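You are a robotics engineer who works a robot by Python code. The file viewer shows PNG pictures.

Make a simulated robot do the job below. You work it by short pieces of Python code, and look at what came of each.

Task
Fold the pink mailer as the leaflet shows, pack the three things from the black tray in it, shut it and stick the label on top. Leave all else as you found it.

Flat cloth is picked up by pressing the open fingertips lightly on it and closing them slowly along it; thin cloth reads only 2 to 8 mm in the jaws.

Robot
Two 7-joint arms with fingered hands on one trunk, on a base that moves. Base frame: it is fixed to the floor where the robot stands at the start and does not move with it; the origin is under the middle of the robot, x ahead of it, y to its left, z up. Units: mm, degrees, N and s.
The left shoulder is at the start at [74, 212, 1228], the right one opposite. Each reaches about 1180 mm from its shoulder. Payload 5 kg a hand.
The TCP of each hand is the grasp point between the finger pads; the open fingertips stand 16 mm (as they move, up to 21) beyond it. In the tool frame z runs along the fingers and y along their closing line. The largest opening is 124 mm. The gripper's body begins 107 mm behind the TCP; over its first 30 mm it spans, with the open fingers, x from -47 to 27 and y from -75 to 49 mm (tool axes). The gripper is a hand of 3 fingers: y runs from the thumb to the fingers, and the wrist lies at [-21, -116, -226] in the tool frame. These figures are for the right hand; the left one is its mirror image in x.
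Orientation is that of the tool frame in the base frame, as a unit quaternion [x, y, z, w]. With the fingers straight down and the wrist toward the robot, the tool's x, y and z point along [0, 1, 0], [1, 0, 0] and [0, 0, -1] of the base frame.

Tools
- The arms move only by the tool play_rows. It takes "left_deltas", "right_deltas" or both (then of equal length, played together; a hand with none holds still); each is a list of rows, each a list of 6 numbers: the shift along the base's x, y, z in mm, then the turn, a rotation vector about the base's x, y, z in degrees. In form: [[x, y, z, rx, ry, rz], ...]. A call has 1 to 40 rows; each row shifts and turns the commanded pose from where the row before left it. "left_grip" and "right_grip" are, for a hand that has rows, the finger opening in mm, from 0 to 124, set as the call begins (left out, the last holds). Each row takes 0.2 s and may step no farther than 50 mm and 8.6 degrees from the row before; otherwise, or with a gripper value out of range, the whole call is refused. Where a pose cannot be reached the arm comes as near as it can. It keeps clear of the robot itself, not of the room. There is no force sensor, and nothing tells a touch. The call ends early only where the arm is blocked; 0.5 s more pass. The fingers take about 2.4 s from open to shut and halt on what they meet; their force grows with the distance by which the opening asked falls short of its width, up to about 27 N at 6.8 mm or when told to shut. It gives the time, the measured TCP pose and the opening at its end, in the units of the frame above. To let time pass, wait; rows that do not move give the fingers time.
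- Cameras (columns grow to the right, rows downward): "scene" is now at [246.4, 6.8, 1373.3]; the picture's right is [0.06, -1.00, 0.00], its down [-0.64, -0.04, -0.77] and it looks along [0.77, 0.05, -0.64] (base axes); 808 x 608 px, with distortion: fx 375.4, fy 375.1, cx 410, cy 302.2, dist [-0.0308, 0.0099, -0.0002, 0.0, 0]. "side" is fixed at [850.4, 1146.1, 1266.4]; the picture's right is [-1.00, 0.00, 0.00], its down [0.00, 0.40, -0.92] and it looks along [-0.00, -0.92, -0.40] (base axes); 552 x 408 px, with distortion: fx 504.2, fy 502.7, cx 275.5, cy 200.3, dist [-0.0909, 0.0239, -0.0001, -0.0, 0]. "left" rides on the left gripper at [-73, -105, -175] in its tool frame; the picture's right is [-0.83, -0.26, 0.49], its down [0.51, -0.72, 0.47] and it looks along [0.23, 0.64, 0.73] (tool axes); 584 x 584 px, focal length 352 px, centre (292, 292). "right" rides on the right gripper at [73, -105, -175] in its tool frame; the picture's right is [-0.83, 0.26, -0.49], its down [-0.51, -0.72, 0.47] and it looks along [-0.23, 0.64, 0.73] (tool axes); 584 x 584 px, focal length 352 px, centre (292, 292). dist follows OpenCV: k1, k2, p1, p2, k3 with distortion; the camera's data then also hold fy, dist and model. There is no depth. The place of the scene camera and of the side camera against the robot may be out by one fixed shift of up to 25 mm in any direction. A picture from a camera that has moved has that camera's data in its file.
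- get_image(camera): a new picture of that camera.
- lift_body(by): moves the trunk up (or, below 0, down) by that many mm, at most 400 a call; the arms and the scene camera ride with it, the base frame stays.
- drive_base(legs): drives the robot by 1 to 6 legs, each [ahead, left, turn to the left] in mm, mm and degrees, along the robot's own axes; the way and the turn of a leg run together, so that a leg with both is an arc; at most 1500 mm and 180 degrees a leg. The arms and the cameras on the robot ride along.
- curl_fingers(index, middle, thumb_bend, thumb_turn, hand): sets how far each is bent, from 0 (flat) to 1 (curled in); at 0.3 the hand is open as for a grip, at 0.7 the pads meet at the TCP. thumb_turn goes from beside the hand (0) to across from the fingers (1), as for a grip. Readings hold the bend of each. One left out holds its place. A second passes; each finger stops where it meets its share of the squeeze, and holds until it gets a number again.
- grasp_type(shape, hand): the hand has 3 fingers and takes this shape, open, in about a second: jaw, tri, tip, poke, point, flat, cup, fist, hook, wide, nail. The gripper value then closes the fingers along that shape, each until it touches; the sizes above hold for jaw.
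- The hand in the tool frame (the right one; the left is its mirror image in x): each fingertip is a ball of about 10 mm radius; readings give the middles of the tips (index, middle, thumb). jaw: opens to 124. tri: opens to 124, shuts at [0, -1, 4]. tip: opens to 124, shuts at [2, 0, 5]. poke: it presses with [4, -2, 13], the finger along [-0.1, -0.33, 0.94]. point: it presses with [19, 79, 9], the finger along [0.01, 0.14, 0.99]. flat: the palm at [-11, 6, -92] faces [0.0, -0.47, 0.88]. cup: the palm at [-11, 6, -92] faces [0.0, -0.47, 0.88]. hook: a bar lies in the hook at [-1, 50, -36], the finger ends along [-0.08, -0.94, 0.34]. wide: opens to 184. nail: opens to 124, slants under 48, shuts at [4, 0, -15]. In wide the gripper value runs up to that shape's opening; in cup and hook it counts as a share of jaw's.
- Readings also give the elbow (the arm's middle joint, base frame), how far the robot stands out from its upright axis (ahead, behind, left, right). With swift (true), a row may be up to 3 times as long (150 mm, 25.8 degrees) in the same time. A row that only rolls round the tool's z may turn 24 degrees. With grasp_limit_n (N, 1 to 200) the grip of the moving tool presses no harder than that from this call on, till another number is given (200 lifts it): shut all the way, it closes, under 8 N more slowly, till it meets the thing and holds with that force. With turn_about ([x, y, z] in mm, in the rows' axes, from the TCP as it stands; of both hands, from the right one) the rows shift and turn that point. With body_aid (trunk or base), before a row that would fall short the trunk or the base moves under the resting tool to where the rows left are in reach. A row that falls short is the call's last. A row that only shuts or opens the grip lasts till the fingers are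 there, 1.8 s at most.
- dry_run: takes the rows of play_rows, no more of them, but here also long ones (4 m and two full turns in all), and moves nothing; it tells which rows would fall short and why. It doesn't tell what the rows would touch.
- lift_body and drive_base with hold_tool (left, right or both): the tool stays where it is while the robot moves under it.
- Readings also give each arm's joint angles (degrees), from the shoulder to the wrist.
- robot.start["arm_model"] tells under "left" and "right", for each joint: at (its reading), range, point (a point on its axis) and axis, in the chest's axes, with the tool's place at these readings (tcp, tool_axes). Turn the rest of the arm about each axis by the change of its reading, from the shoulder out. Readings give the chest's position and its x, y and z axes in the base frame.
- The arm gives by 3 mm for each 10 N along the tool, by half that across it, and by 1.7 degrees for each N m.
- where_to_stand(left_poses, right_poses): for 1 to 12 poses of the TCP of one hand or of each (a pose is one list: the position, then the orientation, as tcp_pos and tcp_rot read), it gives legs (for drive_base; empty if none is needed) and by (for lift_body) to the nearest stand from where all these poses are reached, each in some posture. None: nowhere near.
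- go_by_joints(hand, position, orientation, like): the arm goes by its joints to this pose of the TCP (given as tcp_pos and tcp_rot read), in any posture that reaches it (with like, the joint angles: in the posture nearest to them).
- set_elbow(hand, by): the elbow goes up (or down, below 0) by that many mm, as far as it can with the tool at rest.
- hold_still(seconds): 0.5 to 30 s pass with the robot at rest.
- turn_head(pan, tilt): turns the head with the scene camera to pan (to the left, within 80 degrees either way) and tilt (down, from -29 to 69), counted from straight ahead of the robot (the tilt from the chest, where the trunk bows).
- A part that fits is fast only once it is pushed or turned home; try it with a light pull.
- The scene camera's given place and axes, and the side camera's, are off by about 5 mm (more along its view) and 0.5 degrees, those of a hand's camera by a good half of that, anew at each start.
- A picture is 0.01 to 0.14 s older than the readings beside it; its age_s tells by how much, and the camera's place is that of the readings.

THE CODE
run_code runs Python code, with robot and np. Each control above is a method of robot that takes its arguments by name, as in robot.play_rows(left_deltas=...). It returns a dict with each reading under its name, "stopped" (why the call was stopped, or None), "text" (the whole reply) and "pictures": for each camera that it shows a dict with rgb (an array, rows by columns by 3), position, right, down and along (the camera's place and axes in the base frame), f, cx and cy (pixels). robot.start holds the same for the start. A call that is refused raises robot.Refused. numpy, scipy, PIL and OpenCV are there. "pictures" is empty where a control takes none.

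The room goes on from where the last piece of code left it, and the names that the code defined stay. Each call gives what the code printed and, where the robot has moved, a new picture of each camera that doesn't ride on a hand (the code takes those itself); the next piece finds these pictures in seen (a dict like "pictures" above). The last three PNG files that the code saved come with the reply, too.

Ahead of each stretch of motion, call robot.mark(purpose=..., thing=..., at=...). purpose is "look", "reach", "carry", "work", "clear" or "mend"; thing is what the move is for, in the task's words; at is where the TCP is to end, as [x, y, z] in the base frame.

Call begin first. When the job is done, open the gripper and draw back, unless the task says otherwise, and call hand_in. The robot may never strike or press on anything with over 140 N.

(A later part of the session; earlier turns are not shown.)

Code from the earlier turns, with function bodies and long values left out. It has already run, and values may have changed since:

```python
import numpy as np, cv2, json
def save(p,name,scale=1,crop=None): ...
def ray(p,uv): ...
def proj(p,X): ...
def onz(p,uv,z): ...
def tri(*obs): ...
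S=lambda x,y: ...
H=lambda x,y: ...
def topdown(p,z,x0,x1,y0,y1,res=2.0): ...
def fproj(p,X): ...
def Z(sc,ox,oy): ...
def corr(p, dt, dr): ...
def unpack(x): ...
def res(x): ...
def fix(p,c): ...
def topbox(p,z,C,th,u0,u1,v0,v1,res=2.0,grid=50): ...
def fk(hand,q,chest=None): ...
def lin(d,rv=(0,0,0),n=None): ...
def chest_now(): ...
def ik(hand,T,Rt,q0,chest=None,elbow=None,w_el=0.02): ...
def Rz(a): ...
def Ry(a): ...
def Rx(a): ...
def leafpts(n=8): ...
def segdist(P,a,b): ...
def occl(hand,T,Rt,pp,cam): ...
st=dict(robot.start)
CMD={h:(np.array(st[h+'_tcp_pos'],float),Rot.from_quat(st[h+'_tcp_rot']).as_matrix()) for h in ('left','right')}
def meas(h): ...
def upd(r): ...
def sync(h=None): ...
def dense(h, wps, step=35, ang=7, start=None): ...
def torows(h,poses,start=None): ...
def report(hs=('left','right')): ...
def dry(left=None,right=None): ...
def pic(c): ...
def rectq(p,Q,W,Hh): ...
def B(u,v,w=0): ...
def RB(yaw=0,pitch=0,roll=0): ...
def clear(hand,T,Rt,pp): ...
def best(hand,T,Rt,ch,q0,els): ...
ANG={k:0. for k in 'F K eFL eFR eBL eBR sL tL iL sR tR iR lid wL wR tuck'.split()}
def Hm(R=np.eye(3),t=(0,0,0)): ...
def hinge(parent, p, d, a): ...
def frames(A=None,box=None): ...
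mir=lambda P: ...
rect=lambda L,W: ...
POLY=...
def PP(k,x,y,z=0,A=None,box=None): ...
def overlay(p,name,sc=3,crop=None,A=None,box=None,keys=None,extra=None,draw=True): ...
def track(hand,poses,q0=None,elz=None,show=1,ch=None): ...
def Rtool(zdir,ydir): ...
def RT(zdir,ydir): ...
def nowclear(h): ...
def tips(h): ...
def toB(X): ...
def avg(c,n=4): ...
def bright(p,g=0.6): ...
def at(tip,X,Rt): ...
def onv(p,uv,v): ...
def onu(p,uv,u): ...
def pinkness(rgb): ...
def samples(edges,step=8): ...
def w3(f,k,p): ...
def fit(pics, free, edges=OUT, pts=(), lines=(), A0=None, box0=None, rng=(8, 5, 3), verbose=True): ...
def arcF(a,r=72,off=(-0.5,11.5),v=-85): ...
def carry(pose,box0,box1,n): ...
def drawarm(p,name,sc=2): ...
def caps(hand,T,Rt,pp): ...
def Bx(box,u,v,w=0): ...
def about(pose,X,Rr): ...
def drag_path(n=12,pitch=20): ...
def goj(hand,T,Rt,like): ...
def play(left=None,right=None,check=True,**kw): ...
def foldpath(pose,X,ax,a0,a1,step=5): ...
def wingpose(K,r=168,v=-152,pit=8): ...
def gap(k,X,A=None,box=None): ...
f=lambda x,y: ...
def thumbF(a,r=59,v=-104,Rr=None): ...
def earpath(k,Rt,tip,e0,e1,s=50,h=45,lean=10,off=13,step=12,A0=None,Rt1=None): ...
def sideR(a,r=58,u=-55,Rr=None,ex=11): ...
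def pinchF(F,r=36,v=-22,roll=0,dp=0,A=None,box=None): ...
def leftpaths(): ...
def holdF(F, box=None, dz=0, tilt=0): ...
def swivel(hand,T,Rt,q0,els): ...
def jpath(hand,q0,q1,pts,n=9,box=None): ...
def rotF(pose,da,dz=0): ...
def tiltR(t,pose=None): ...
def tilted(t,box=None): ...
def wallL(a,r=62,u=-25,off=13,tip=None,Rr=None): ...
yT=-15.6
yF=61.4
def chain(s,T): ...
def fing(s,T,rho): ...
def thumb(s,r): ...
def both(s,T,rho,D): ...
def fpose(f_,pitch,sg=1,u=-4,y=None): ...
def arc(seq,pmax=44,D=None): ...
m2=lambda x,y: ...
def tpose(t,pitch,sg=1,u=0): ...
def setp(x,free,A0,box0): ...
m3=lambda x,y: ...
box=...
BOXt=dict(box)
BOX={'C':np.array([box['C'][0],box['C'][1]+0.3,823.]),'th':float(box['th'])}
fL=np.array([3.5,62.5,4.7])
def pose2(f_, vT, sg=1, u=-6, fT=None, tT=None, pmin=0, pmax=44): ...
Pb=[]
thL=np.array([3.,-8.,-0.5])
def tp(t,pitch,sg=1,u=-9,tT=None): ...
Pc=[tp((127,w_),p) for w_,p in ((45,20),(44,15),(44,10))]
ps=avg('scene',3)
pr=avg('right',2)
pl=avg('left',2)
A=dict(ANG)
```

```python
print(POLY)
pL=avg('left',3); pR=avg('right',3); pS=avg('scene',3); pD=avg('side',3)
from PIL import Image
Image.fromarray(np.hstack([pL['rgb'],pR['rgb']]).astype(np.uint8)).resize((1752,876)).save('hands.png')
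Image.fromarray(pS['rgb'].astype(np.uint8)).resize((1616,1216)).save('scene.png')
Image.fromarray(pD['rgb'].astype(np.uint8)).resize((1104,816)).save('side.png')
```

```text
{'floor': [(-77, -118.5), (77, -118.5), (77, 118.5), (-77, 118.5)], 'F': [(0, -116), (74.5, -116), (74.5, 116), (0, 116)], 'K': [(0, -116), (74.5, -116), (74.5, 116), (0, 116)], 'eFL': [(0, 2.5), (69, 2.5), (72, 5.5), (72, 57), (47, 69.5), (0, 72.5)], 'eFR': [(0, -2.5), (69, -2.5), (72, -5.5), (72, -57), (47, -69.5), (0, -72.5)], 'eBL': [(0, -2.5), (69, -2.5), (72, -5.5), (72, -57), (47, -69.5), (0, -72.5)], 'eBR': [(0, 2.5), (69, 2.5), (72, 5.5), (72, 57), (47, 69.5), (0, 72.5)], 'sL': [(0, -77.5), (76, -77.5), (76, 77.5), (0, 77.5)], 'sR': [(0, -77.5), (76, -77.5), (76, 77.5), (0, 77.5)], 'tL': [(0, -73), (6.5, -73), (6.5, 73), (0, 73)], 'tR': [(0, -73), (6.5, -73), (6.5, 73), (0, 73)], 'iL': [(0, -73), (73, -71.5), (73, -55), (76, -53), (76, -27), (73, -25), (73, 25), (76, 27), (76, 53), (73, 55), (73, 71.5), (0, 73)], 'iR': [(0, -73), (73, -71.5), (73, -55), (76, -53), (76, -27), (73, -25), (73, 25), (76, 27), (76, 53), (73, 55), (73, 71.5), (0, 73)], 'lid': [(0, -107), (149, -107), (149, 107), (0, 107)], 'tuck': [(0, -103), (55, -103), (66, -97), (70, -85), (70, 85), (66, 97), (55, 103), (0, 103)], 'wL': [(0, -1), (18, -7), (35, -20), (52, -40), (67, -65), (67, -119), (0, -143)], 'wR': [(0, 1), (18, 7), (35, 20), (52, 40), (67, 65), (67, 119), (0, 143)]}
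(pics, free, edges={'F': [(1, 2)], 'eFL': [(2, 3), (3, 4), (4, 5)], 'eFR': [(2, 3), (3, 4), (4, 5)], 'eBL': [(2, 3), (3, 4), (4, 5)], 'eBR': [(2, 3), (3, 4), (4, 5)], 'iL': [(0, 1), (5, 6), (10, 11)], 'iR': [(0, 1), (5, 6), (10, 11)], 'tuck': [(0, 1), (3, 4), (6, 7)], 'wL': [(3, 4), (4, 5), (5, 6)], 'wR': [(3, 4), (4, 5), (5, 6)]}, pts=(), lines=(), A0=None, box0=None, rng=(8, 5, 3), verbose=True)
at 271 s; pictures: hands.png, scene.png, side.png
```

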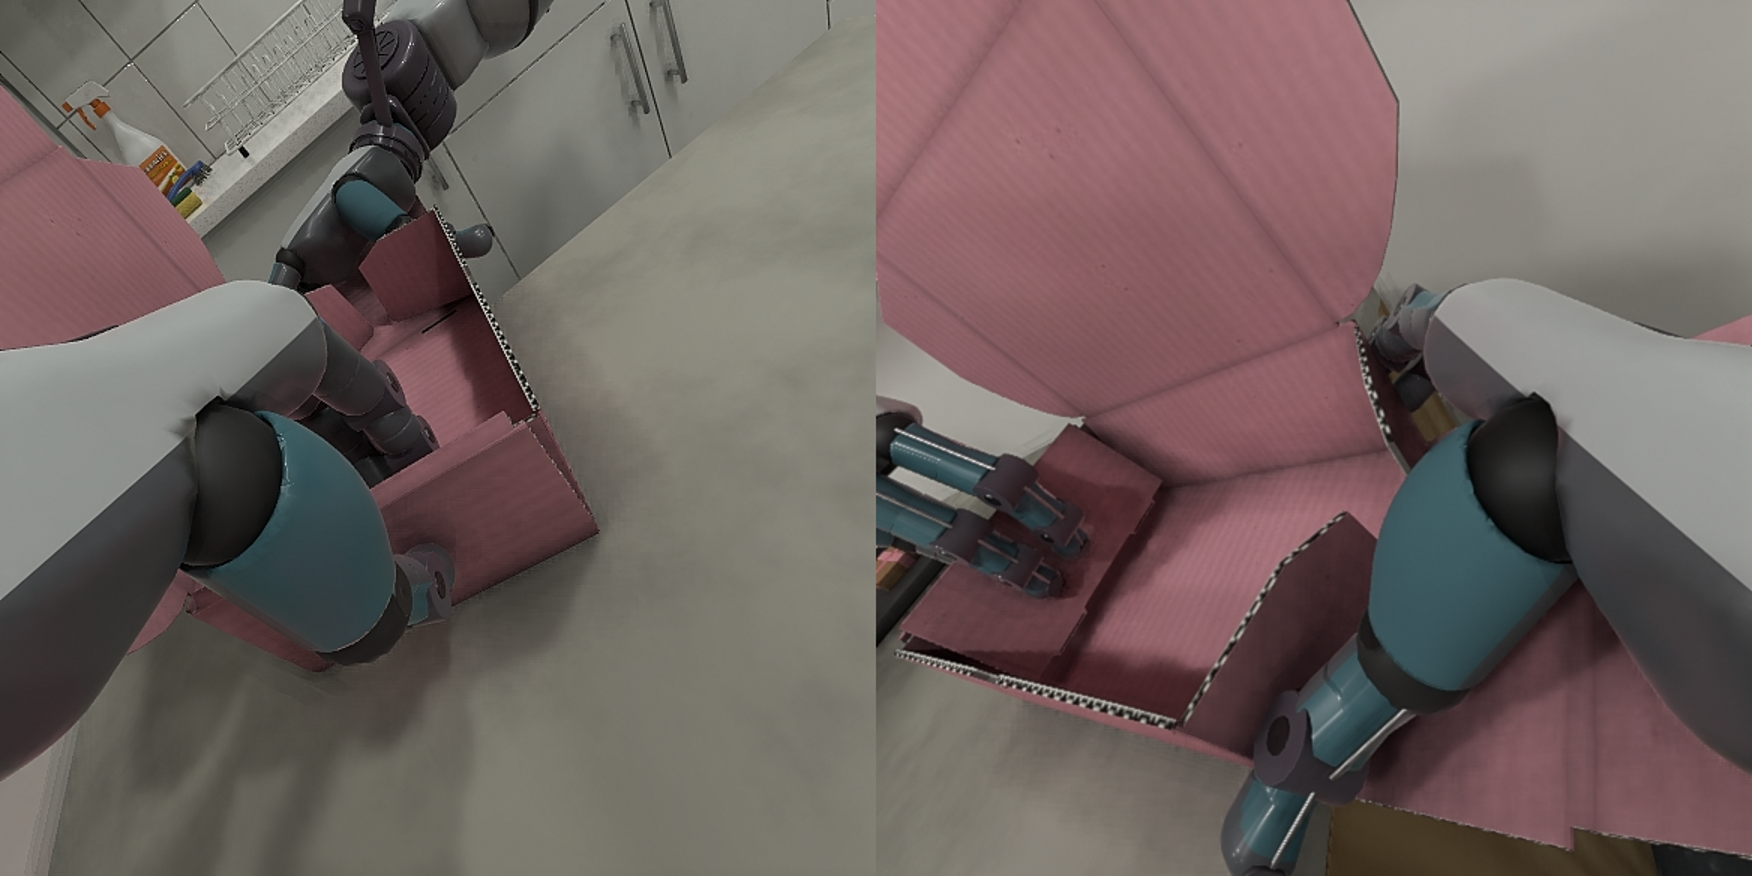

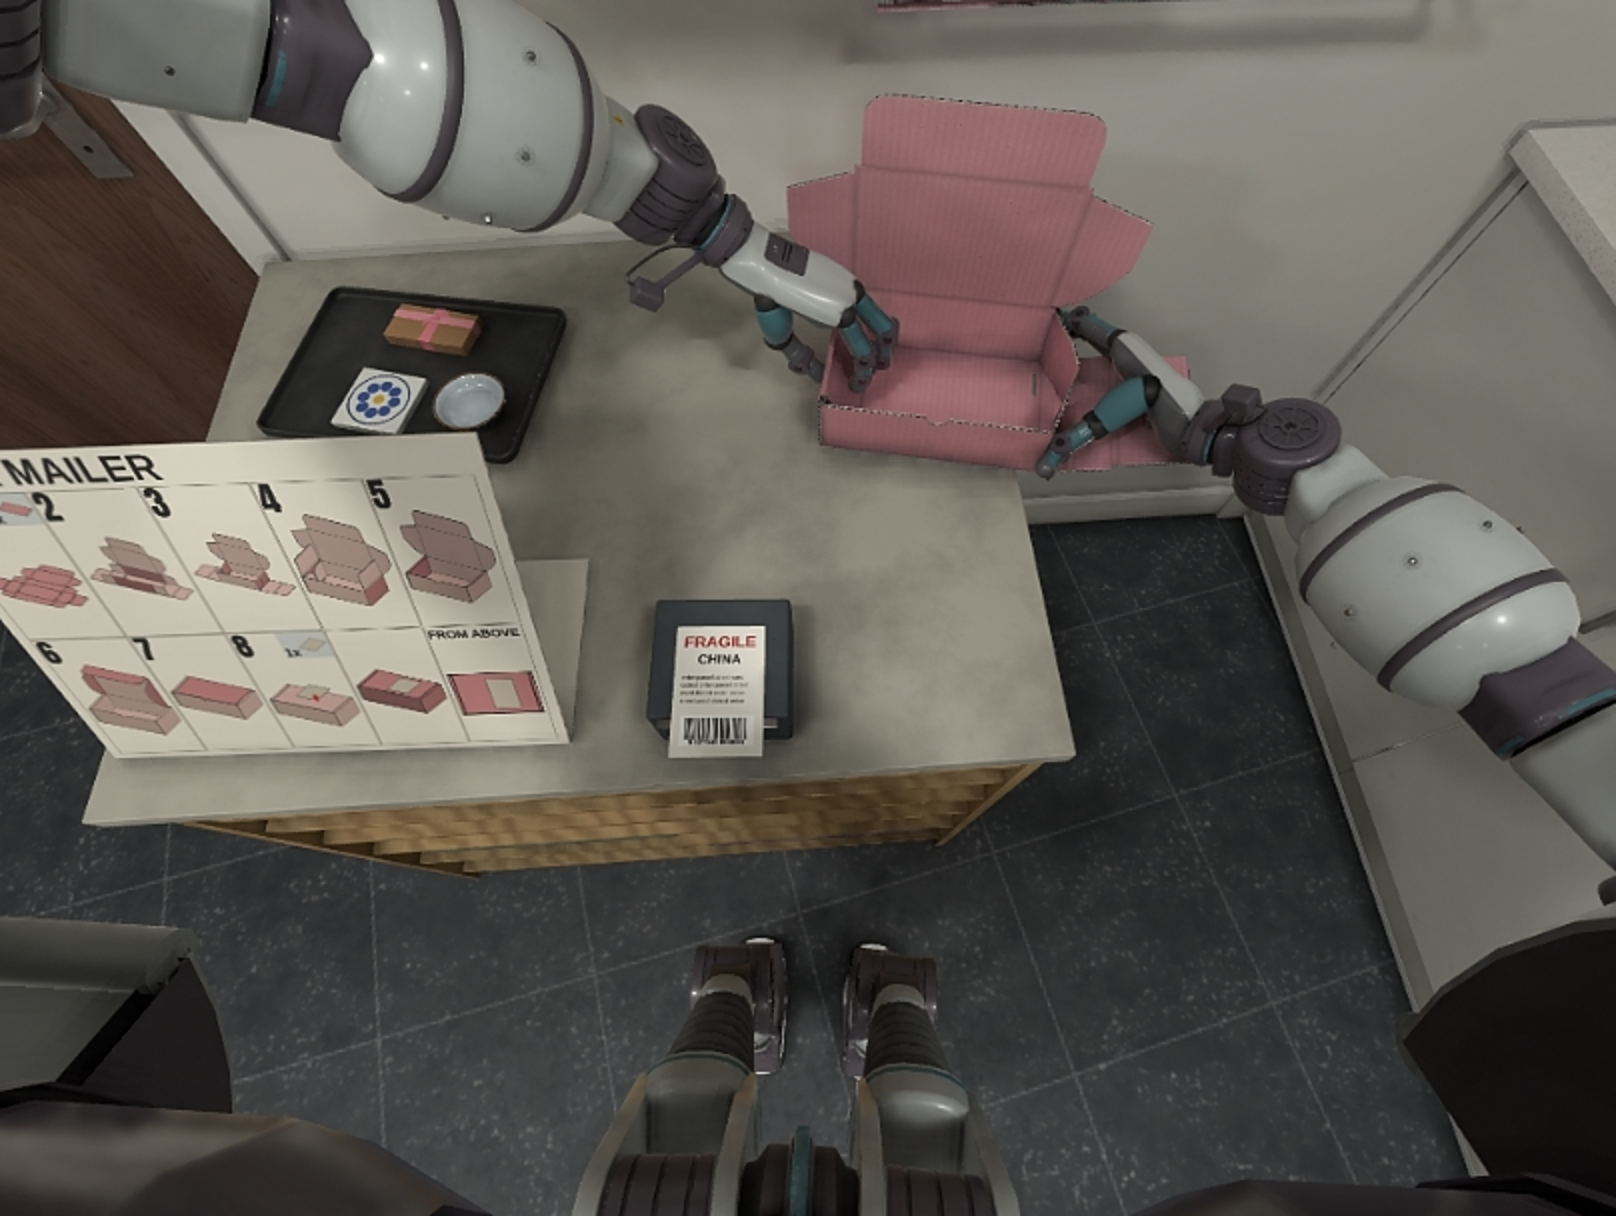

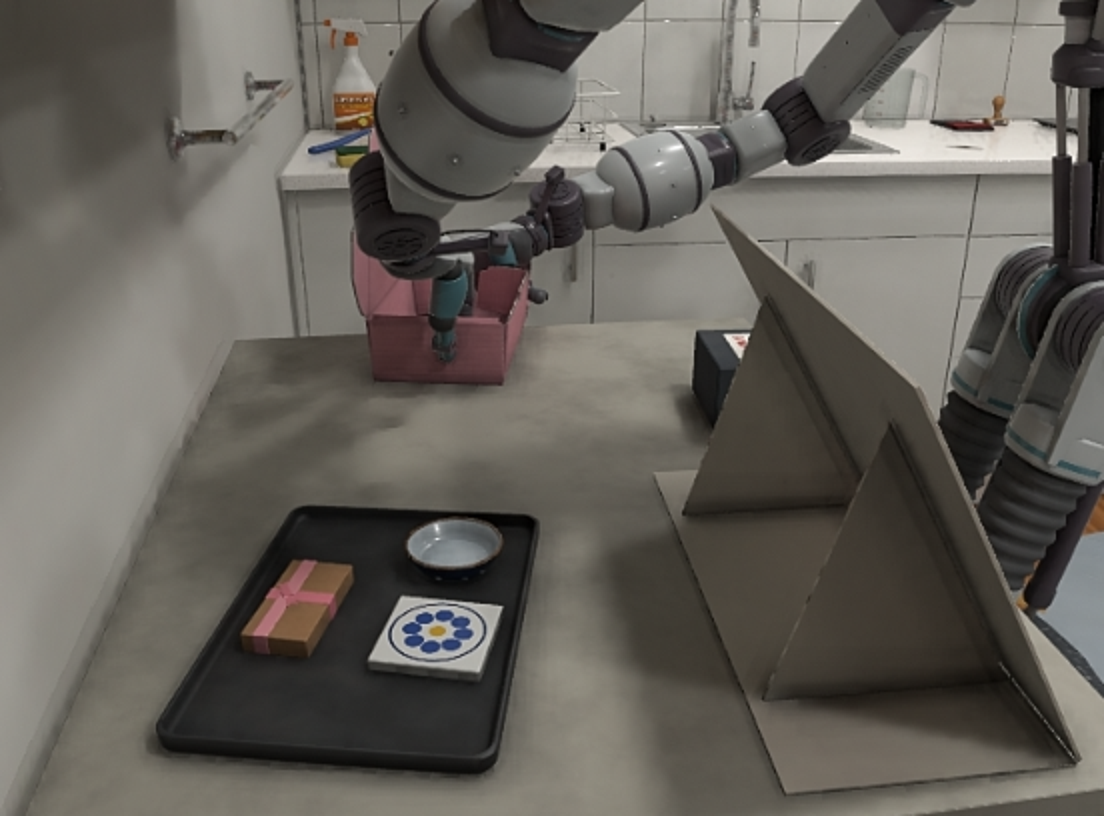

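```python
print(toB(tips('left')), CMD['left'][0], toB(CMD['left'][0]))
wps=[tp((129.7,33),7),tp((129.7,24),4)]
for w in wps: print(toB(np.array(st['left_fingertips'])@w[1].T+w[0]))
P=dense('left',wps,step=5,ang=2)
track('left',P,show=2)
robot.mark(purpose='work',thing='left inner wall of the mailer',at=[float(x) for x in wps[-1][0]])
r=play(left=P); report(); print(toB(tips('left')))
r=upd(robot.curl_fingers(index=.72,middle=.72,hand='left')); print(r['text'])
report(); print(toB(tips('left')))
pL=avg('left',3); pR=avg('right',3)
Image.fromarray(np.hstack([pL['rgb'],pR['rgb']]).astype(np.uint8)).resize((1752,876)).save('hands.png')
```

```text
[[-24.1  86.8  42.4]
 [  0.1  76.4  46.1]
 [-11.8 129.7  41.6]] [968.7  36.9 867.9] [-12.  119.   44.9]
[[-20.8  88.5  31.7]
 [  3.4  77.9  34.8]
 [ -8.6 131.4  33.2]]
[[-20.8  88.7  20.6]
 [  3.4  77.9  23.1]
 [ -8.6 131.4  24.3]]
0 [969.  38. 864.] [  98.   25. -133.   77.   -9.   34.   78.] 0.0 [ 748.  410. 1354.] {}
2 [969.  40. 856.] [  99.   24. -134.   77.  -10.   33.   80.] 0.0 [ 751.  403. 1356.] {}
4 [969.  40. 847.] [  99.   22. -136.   77.  -13.   32.   83.] 0.0 [ 756.  390. 1360.] {}
left tcp [967.5  41.4 843.9] err [-1.4  1.9 -3.2] [-0.3 -0.3  0.1] grip 38.2 elbow [751.7, 403.4, 1349.6] q [97.5, 23.9, -132.4, 77.2, -17.6, 32.3, 85.5]
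left tcp [967.5  41.4 843.9] err [-1.4  1.9 -3.2] [-0.3 -0.3  0.1] grip 38.2 elbow [751.7, 403.4, 1349.6] q [97.5, 23.9, -132.4, 77.2, -17.6, 32.3, 85.5]
right tcp [ 960.4 -182.3  851.8] err [ 0.9  0.5 -0.2] [ 0.  -0.1  0.1] grip 173.1 elbow [434.6, -522.6, 1052.5] q [24.6, 46.2, -36.3, 85.5, 120.9, -27.0, -6.3]
[[-21.3  77.8  18.3]
 [  1.9  79.7  20.2]
 [ -9.5 129.   22.4]]
time_s: 274.5
left_tcp_pos: [966.8, 42.4, 845.2]
left_tcp_rot: [0.999, -0.038, 0.001, 0.037]
left_grip_width: 23.1
left_shape: fingers
left_bend: [0.57, 0.55, 0.81, 1.0]
left_fingertips: [[-10.2, 27.0, 6.8], [16.0, 32.6, 5.9], [6.5, -6.4, -2.2]]
left_joint angles: [97.8, 24.0, -132.6, 77.5, -17.6, 32.0, 85.7]
left_elbow: [753.5, 401.8, 1347.1]
right_tcp_pos: [960.5, -182.0, 851.9]
right_tcp_rot: [0.603, 0.589, 0.385, -0.375]
right_grip_width: 171.3
right_shape: wide
right_bend: [0.2, 0.2, 0.0, 1.0]
right_fingertips: [[8.4, 93.1, -13.2], [-15.7, 93.5, -11.0], [0.5, -92.2, -12.1]]
right_joint angles: [24.6, 46.2, -36.3, 85.6, 120.9, -27.0, -6.3]
right_elbow: [434.6, -522.6, 1052.5]
trunk travel left (down, up): [-559.0, 5.0]
robot x, y, heading: [300.8, 19.8, 0.5]
stands out: [775.0, 260.0, 479.0, 636.0]
chest position: [284.4, 18.6, 1379.1]
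chest axes: [[0.9904, 0.0039, -0.1381], [-0.0039, 1.0, 0.0], [0.1381, 0.0005, 0.9904]]
head pan, tilt: [3.1, 65.9]
left tcp [966.8  42.4 845.2] err [-2.1  2.9 -1.9] [-0.3 -0.3  0.1] grip 23.1 elbow [753.5, 401.8, 1347.1] q [97.8, 24.0, -132.6, 77.5, -17.6, 32.0, 85.7]
right tcp [ 960.5 -182.   851.9] err [ 1.   0.8 -0.1] [ 0.  -0.1  0.1] grip 171.3 elbow [434.6, -522.6, 1052.5] q [24.6, 46.2, -36.3, 85.6, 120.9, -27.0, -6.3]
[[-24.4  97.   17.4]
 [  1.8  91.5  18.8]
 [ -7.8 130.9  24. ]]
at 275 s; pictures: scene, side, hands.png
```

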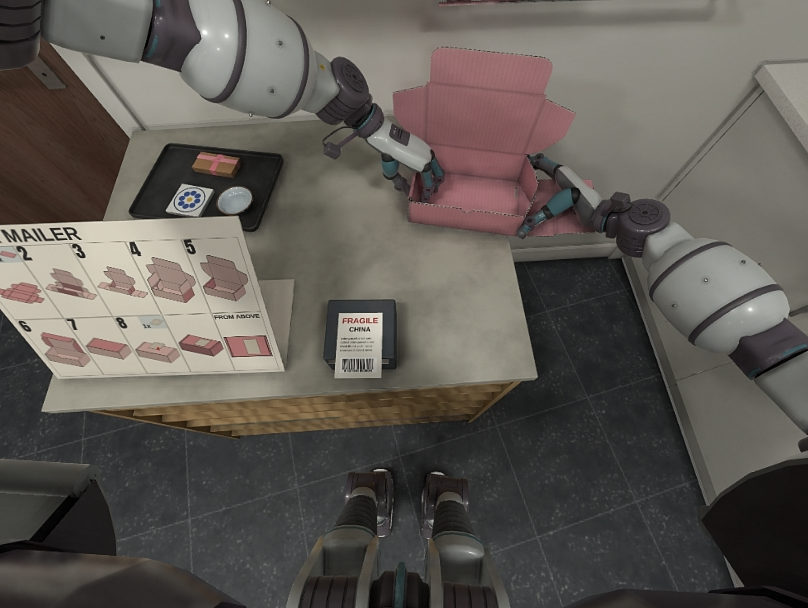

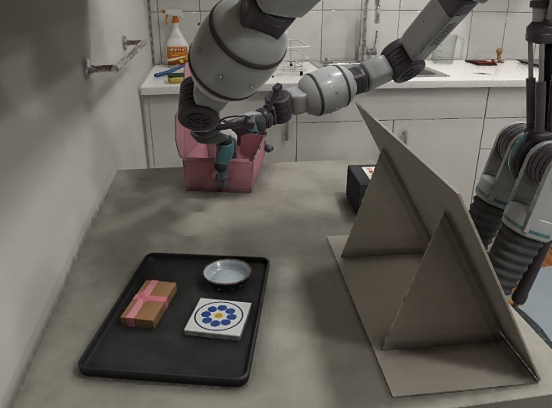

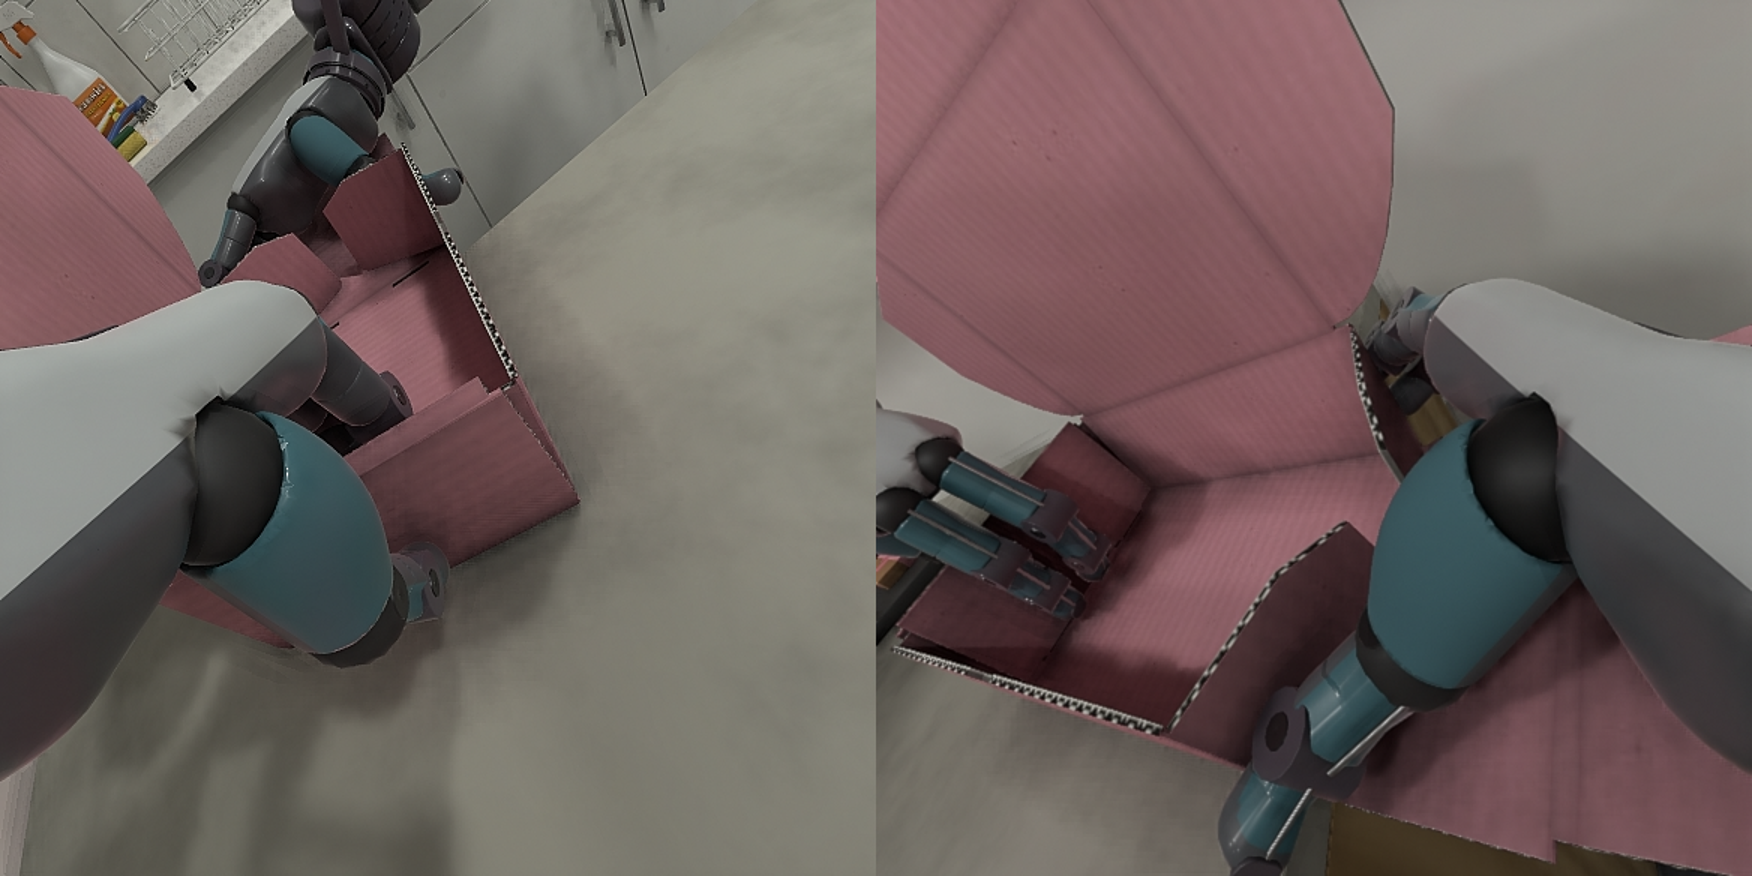

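```python
pR=avg('right',6); pL=avg('left',6)
def bright(p,g=0.6):
    q=dict(p); q['rgb']=(255*(p['rgb']/255.)**g).astype(np.uint8); return q
A=dict(ANG); A.update(tL=90,iL=80,eFR=70,eBR=70)
mR=overlay(bright(pR),'r.png',sc=5,crop=(0,260,260,500),A=A,draw=False)
mR=overlay(bright(pR),'r2.png',sc=5,crop=(0,260,260,500),A=A,keys=['iL','sL','F','K','floor','tL'])
mL=overlay(bright(pL),'l.png',sc=4,crop=(100,130,420,450),A=A,keys=['iL','sL','F','K','floor','tL'])
```

```text
r.png crop (0, 260, 260, 500) sc 5
r2.png crop (0, 260, 260, 500) sc 5
l.png crop (100, 130, 420, 450) sc 4
at 275 s; pictures: r.png, r2.png, l.png
```

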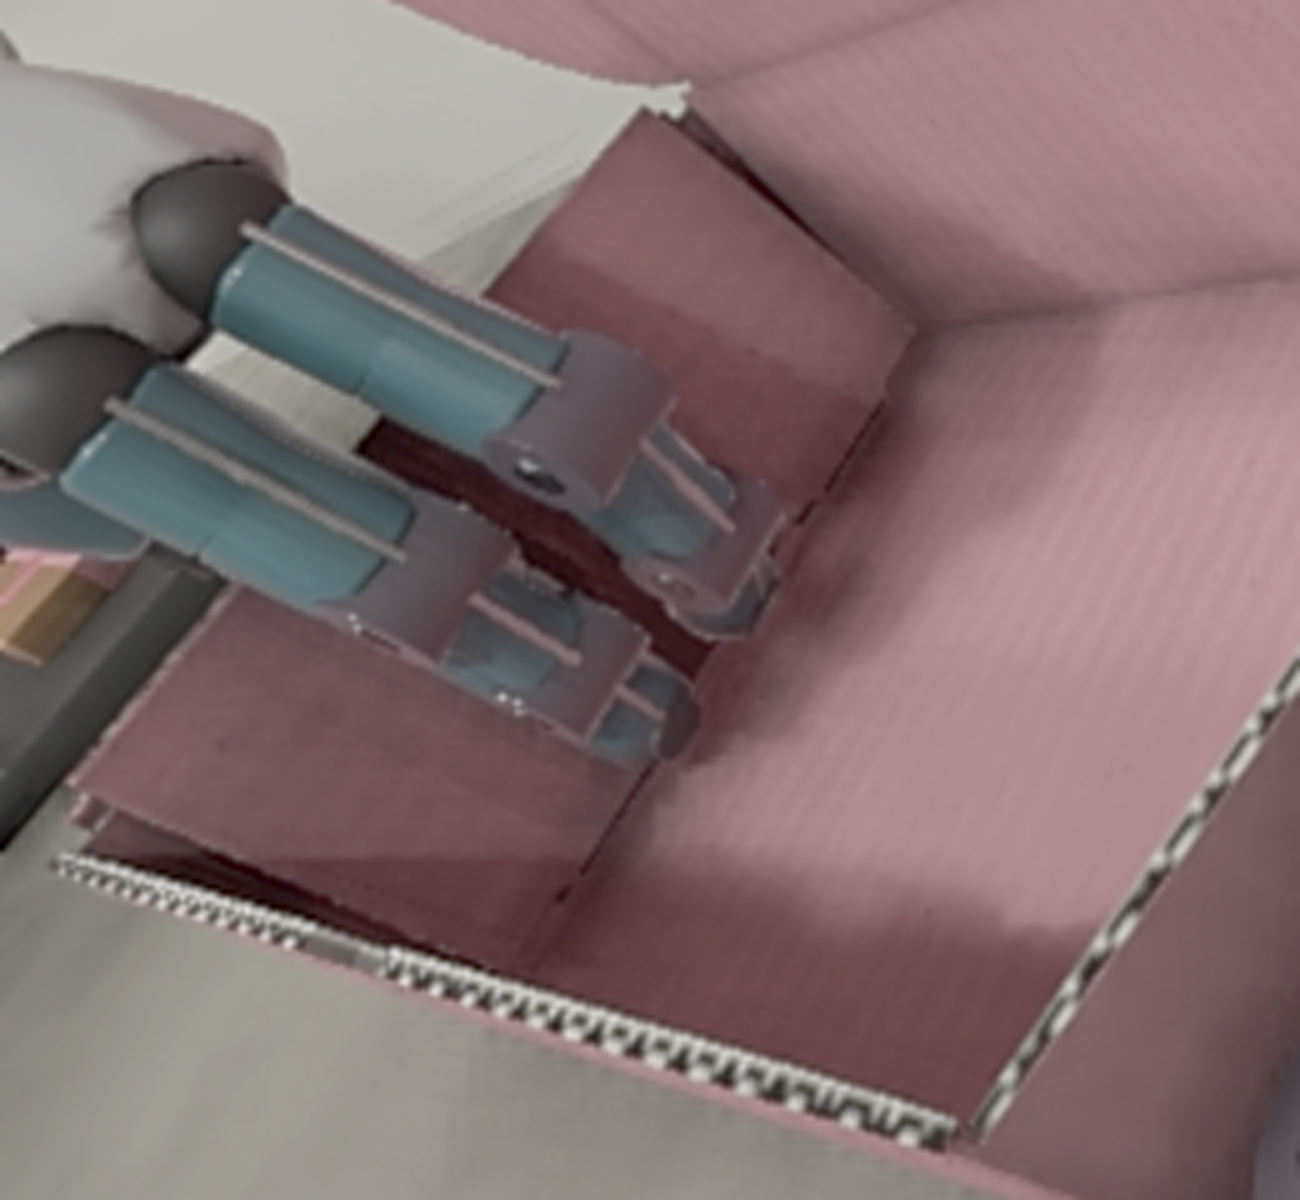

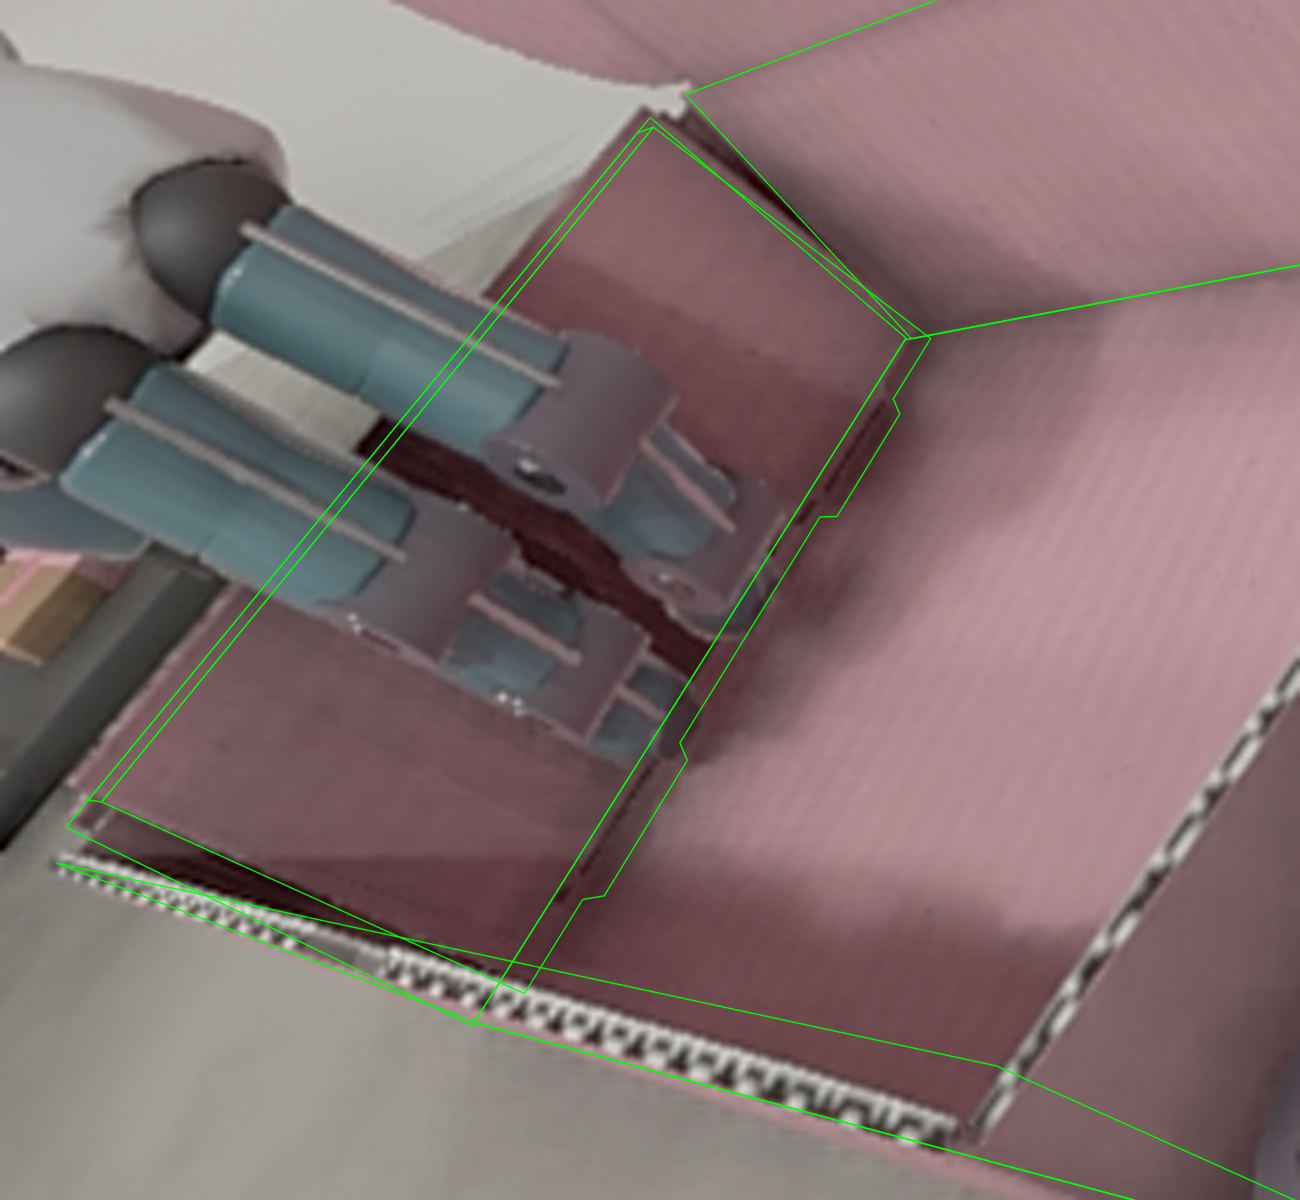

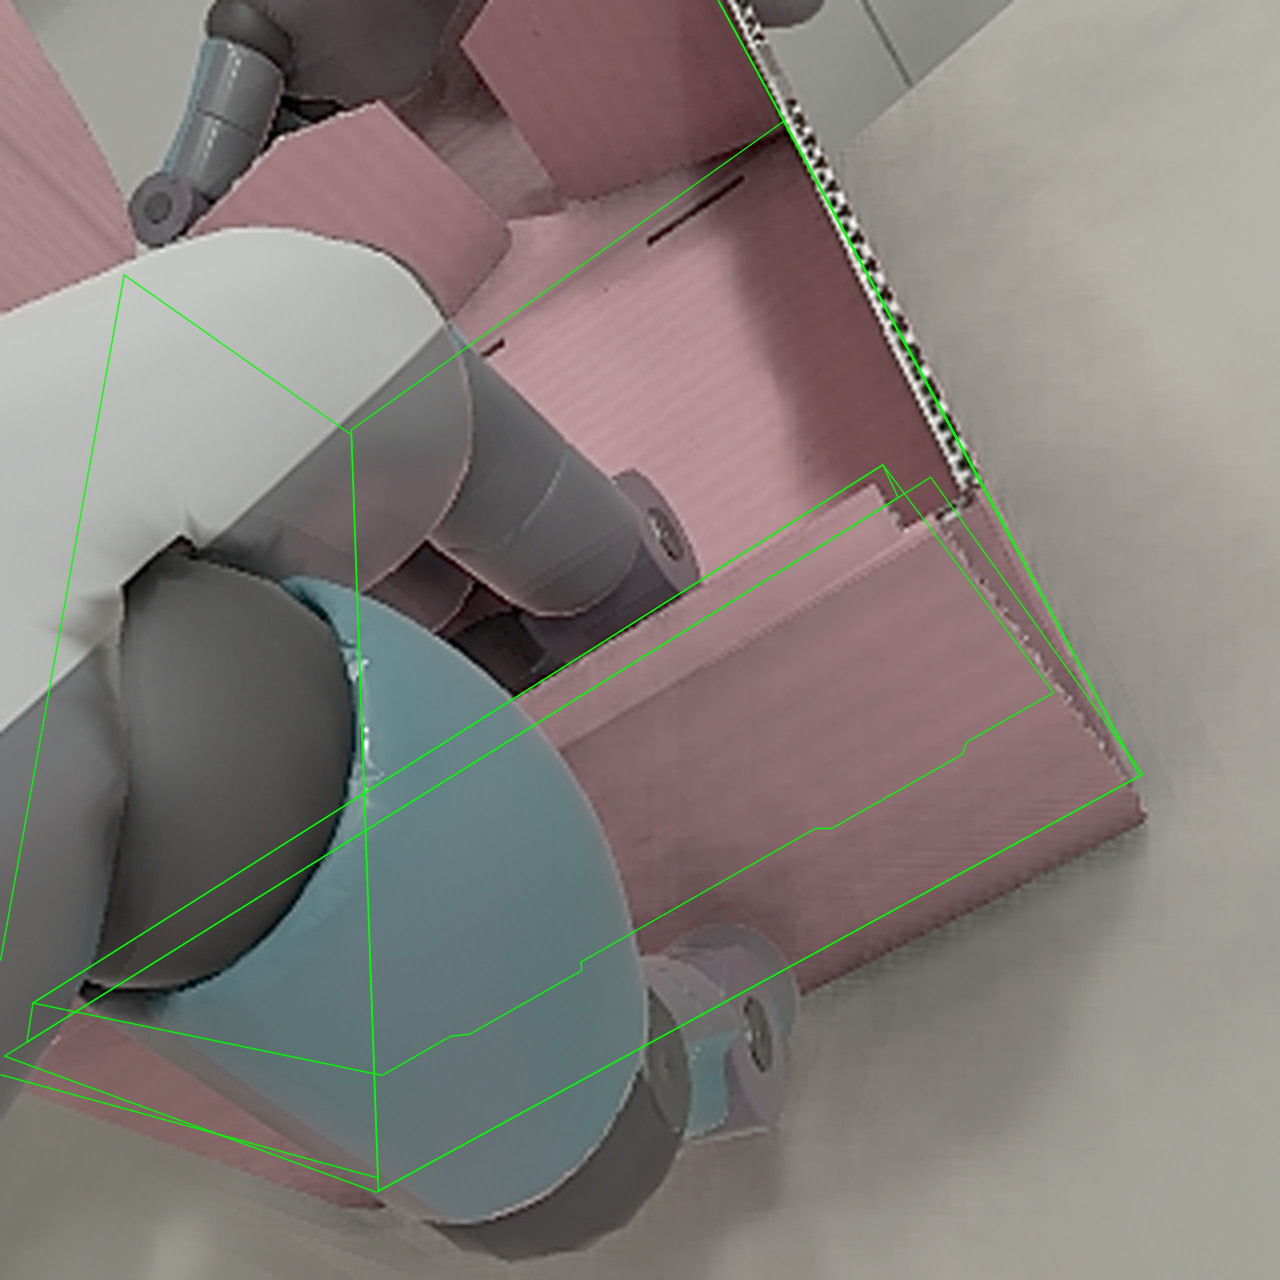

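```python
robot.mark(purpose='clear',thing='left inner wall of the mailer',at=[float(x) for x in CMD['left'][0]])
r=upd(robot.curl_fingers(index=.42,middle=.42,hand='left')); print(st['left_bend'],st['left_grip_width'])
report(); print(toB(tips('left')))
pR=avg('right',6); pL=avg('left',6)
mR=overlay(bright(pR),'r.png',sc=5,crop=(0,260,260,500),A=A,draw=False)
mL=overlay(bright(pL),'l.png',sc=4,crop=(100,130,420,450),A=A,draw=False)
```

```text
[0.44, 0.4, 0.65, 1.0] 43.1
left tcp [966.6  42.2 845.5] err [-2.3  2.7 -1.6] [-0.1 -0.   0. ] grip 43.1 elbow [753.5, 401.8, 1347.1] q [97.7, 24.0, -132.6, 77.5, -17.6, 32.1, 85.7]
right tcp [ 960.5 -182.2  851.9] err [ 1.   0.6 -0.1] [-0.  -0.3  0.1] grip 169.4 elbow [434.6, -522.6, 1052.5] q [24.6, 46.2, -36.3, 85.6, 120.9, -27.0, -6.3]
[[-25.   76.4  17.3]
 [  2.2  68.8  22.4]
 [ -9.5 132.8  22.3]]
r.png crop (0, 260, 260, 500) sc 5
l.png crop (100, 130, 420, 450) sc 4
at 276 s; pictures: scene, side, r.png, l.png
```

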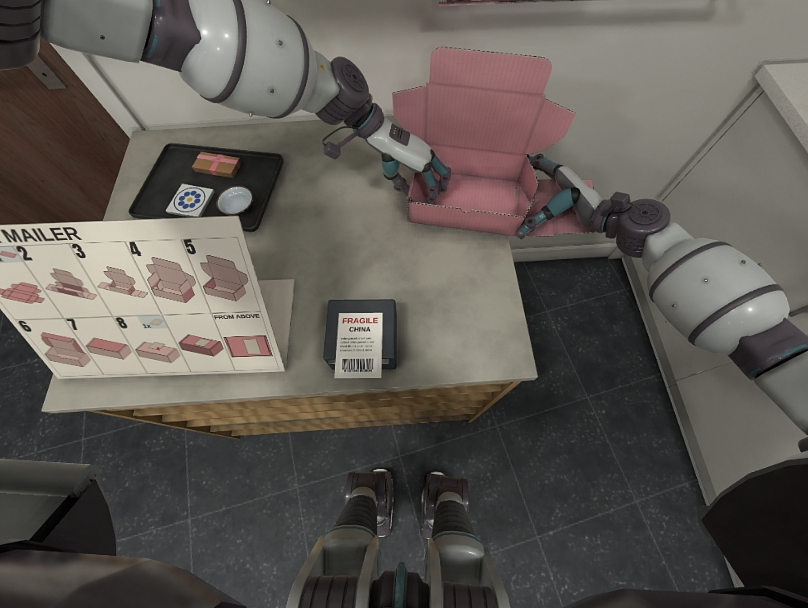

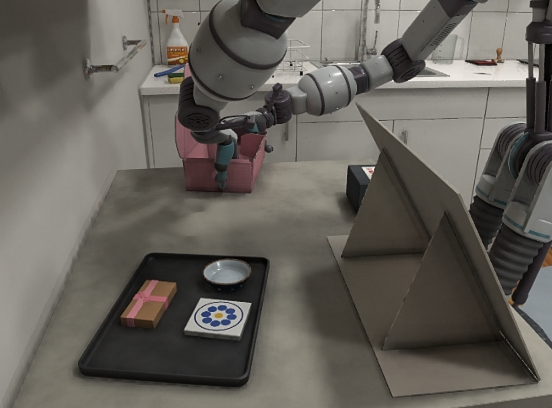

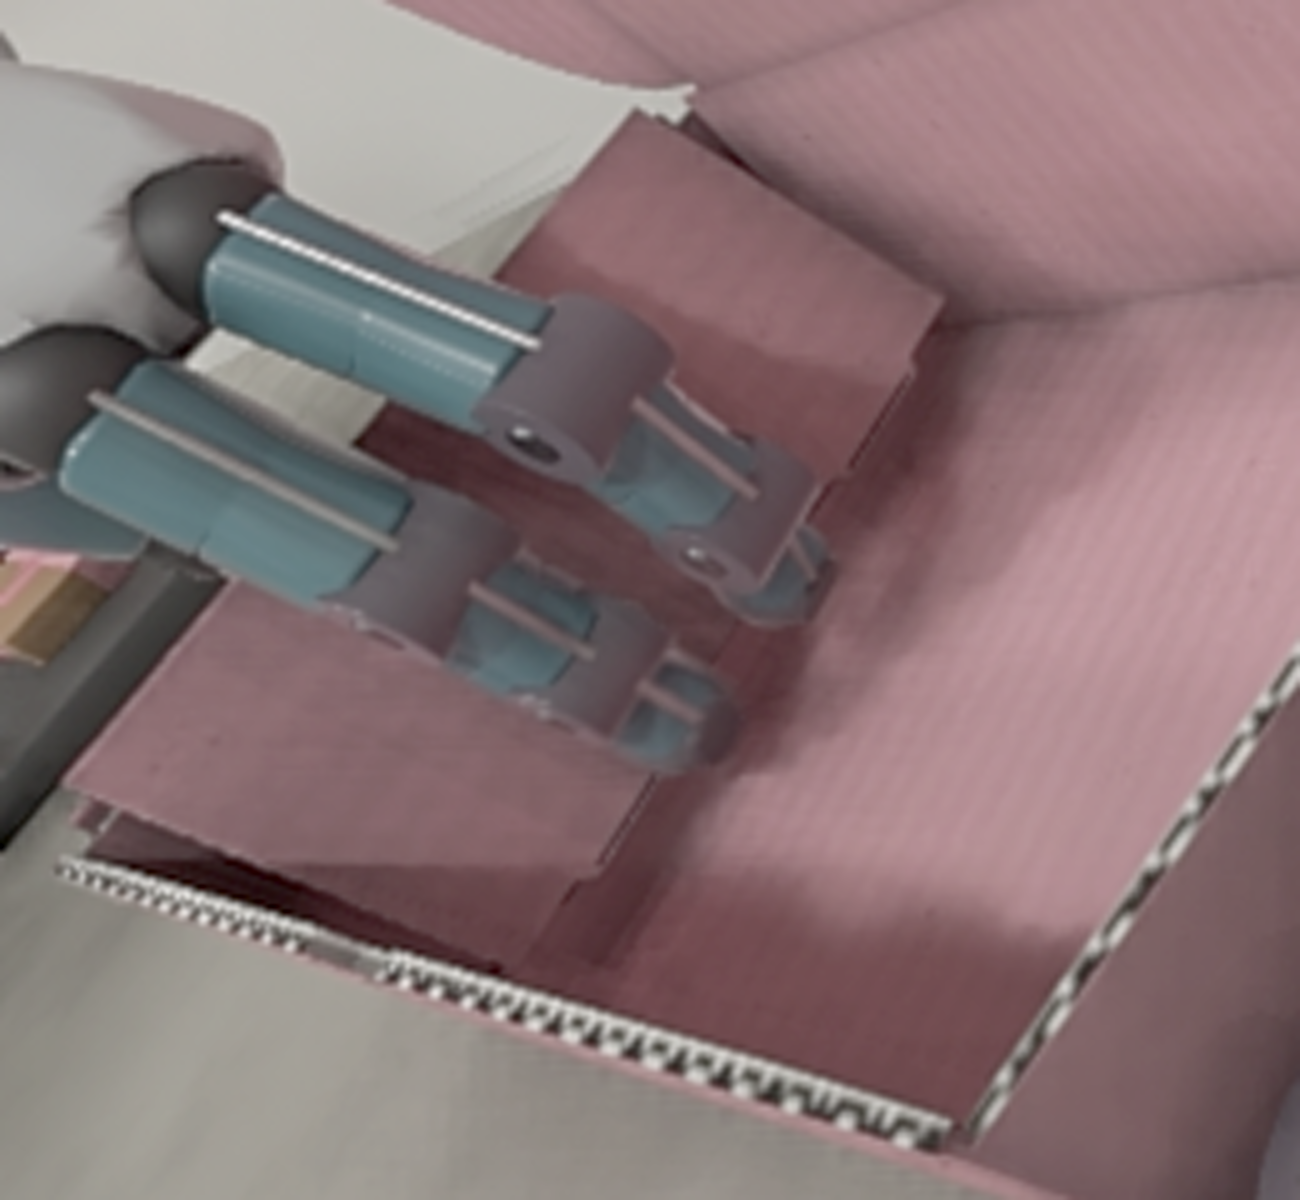

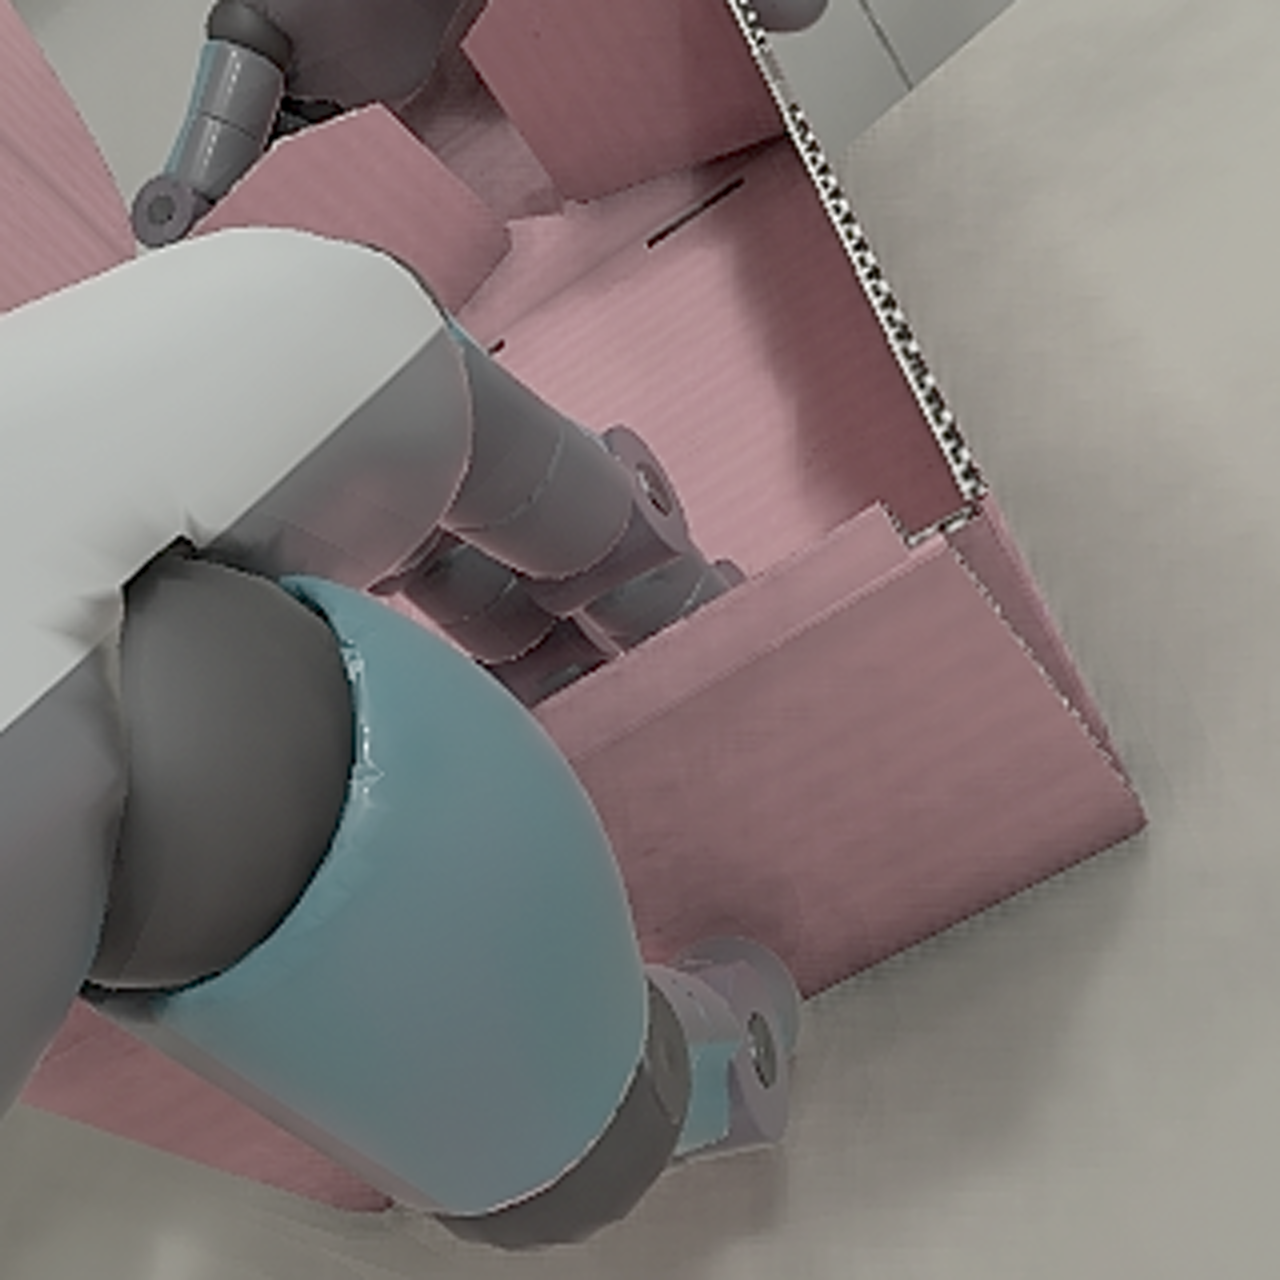

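```python
mL=overlay(bright(pL),'l.png',sc=10,crop=(290,230,410,360),A=A,draw=False)
mR2=overlay(bright(pR),'r2.png',sc=14,crop=(0,395,70,455),A=A,draw=False)
mR3=overlay(bright(pR),'r3.png',sc=12,crop=(110,265,210,365),A=A,draw=False)
```

```text
l.png crop (290, 230, 410, 360) sc 10
r2.png crop (0, 395, 70, 455) sc 14
r3.png crop (110, 265, 210, 365) sc 12
at 276 s; pictures: l.png, r2.png, r3.png
```

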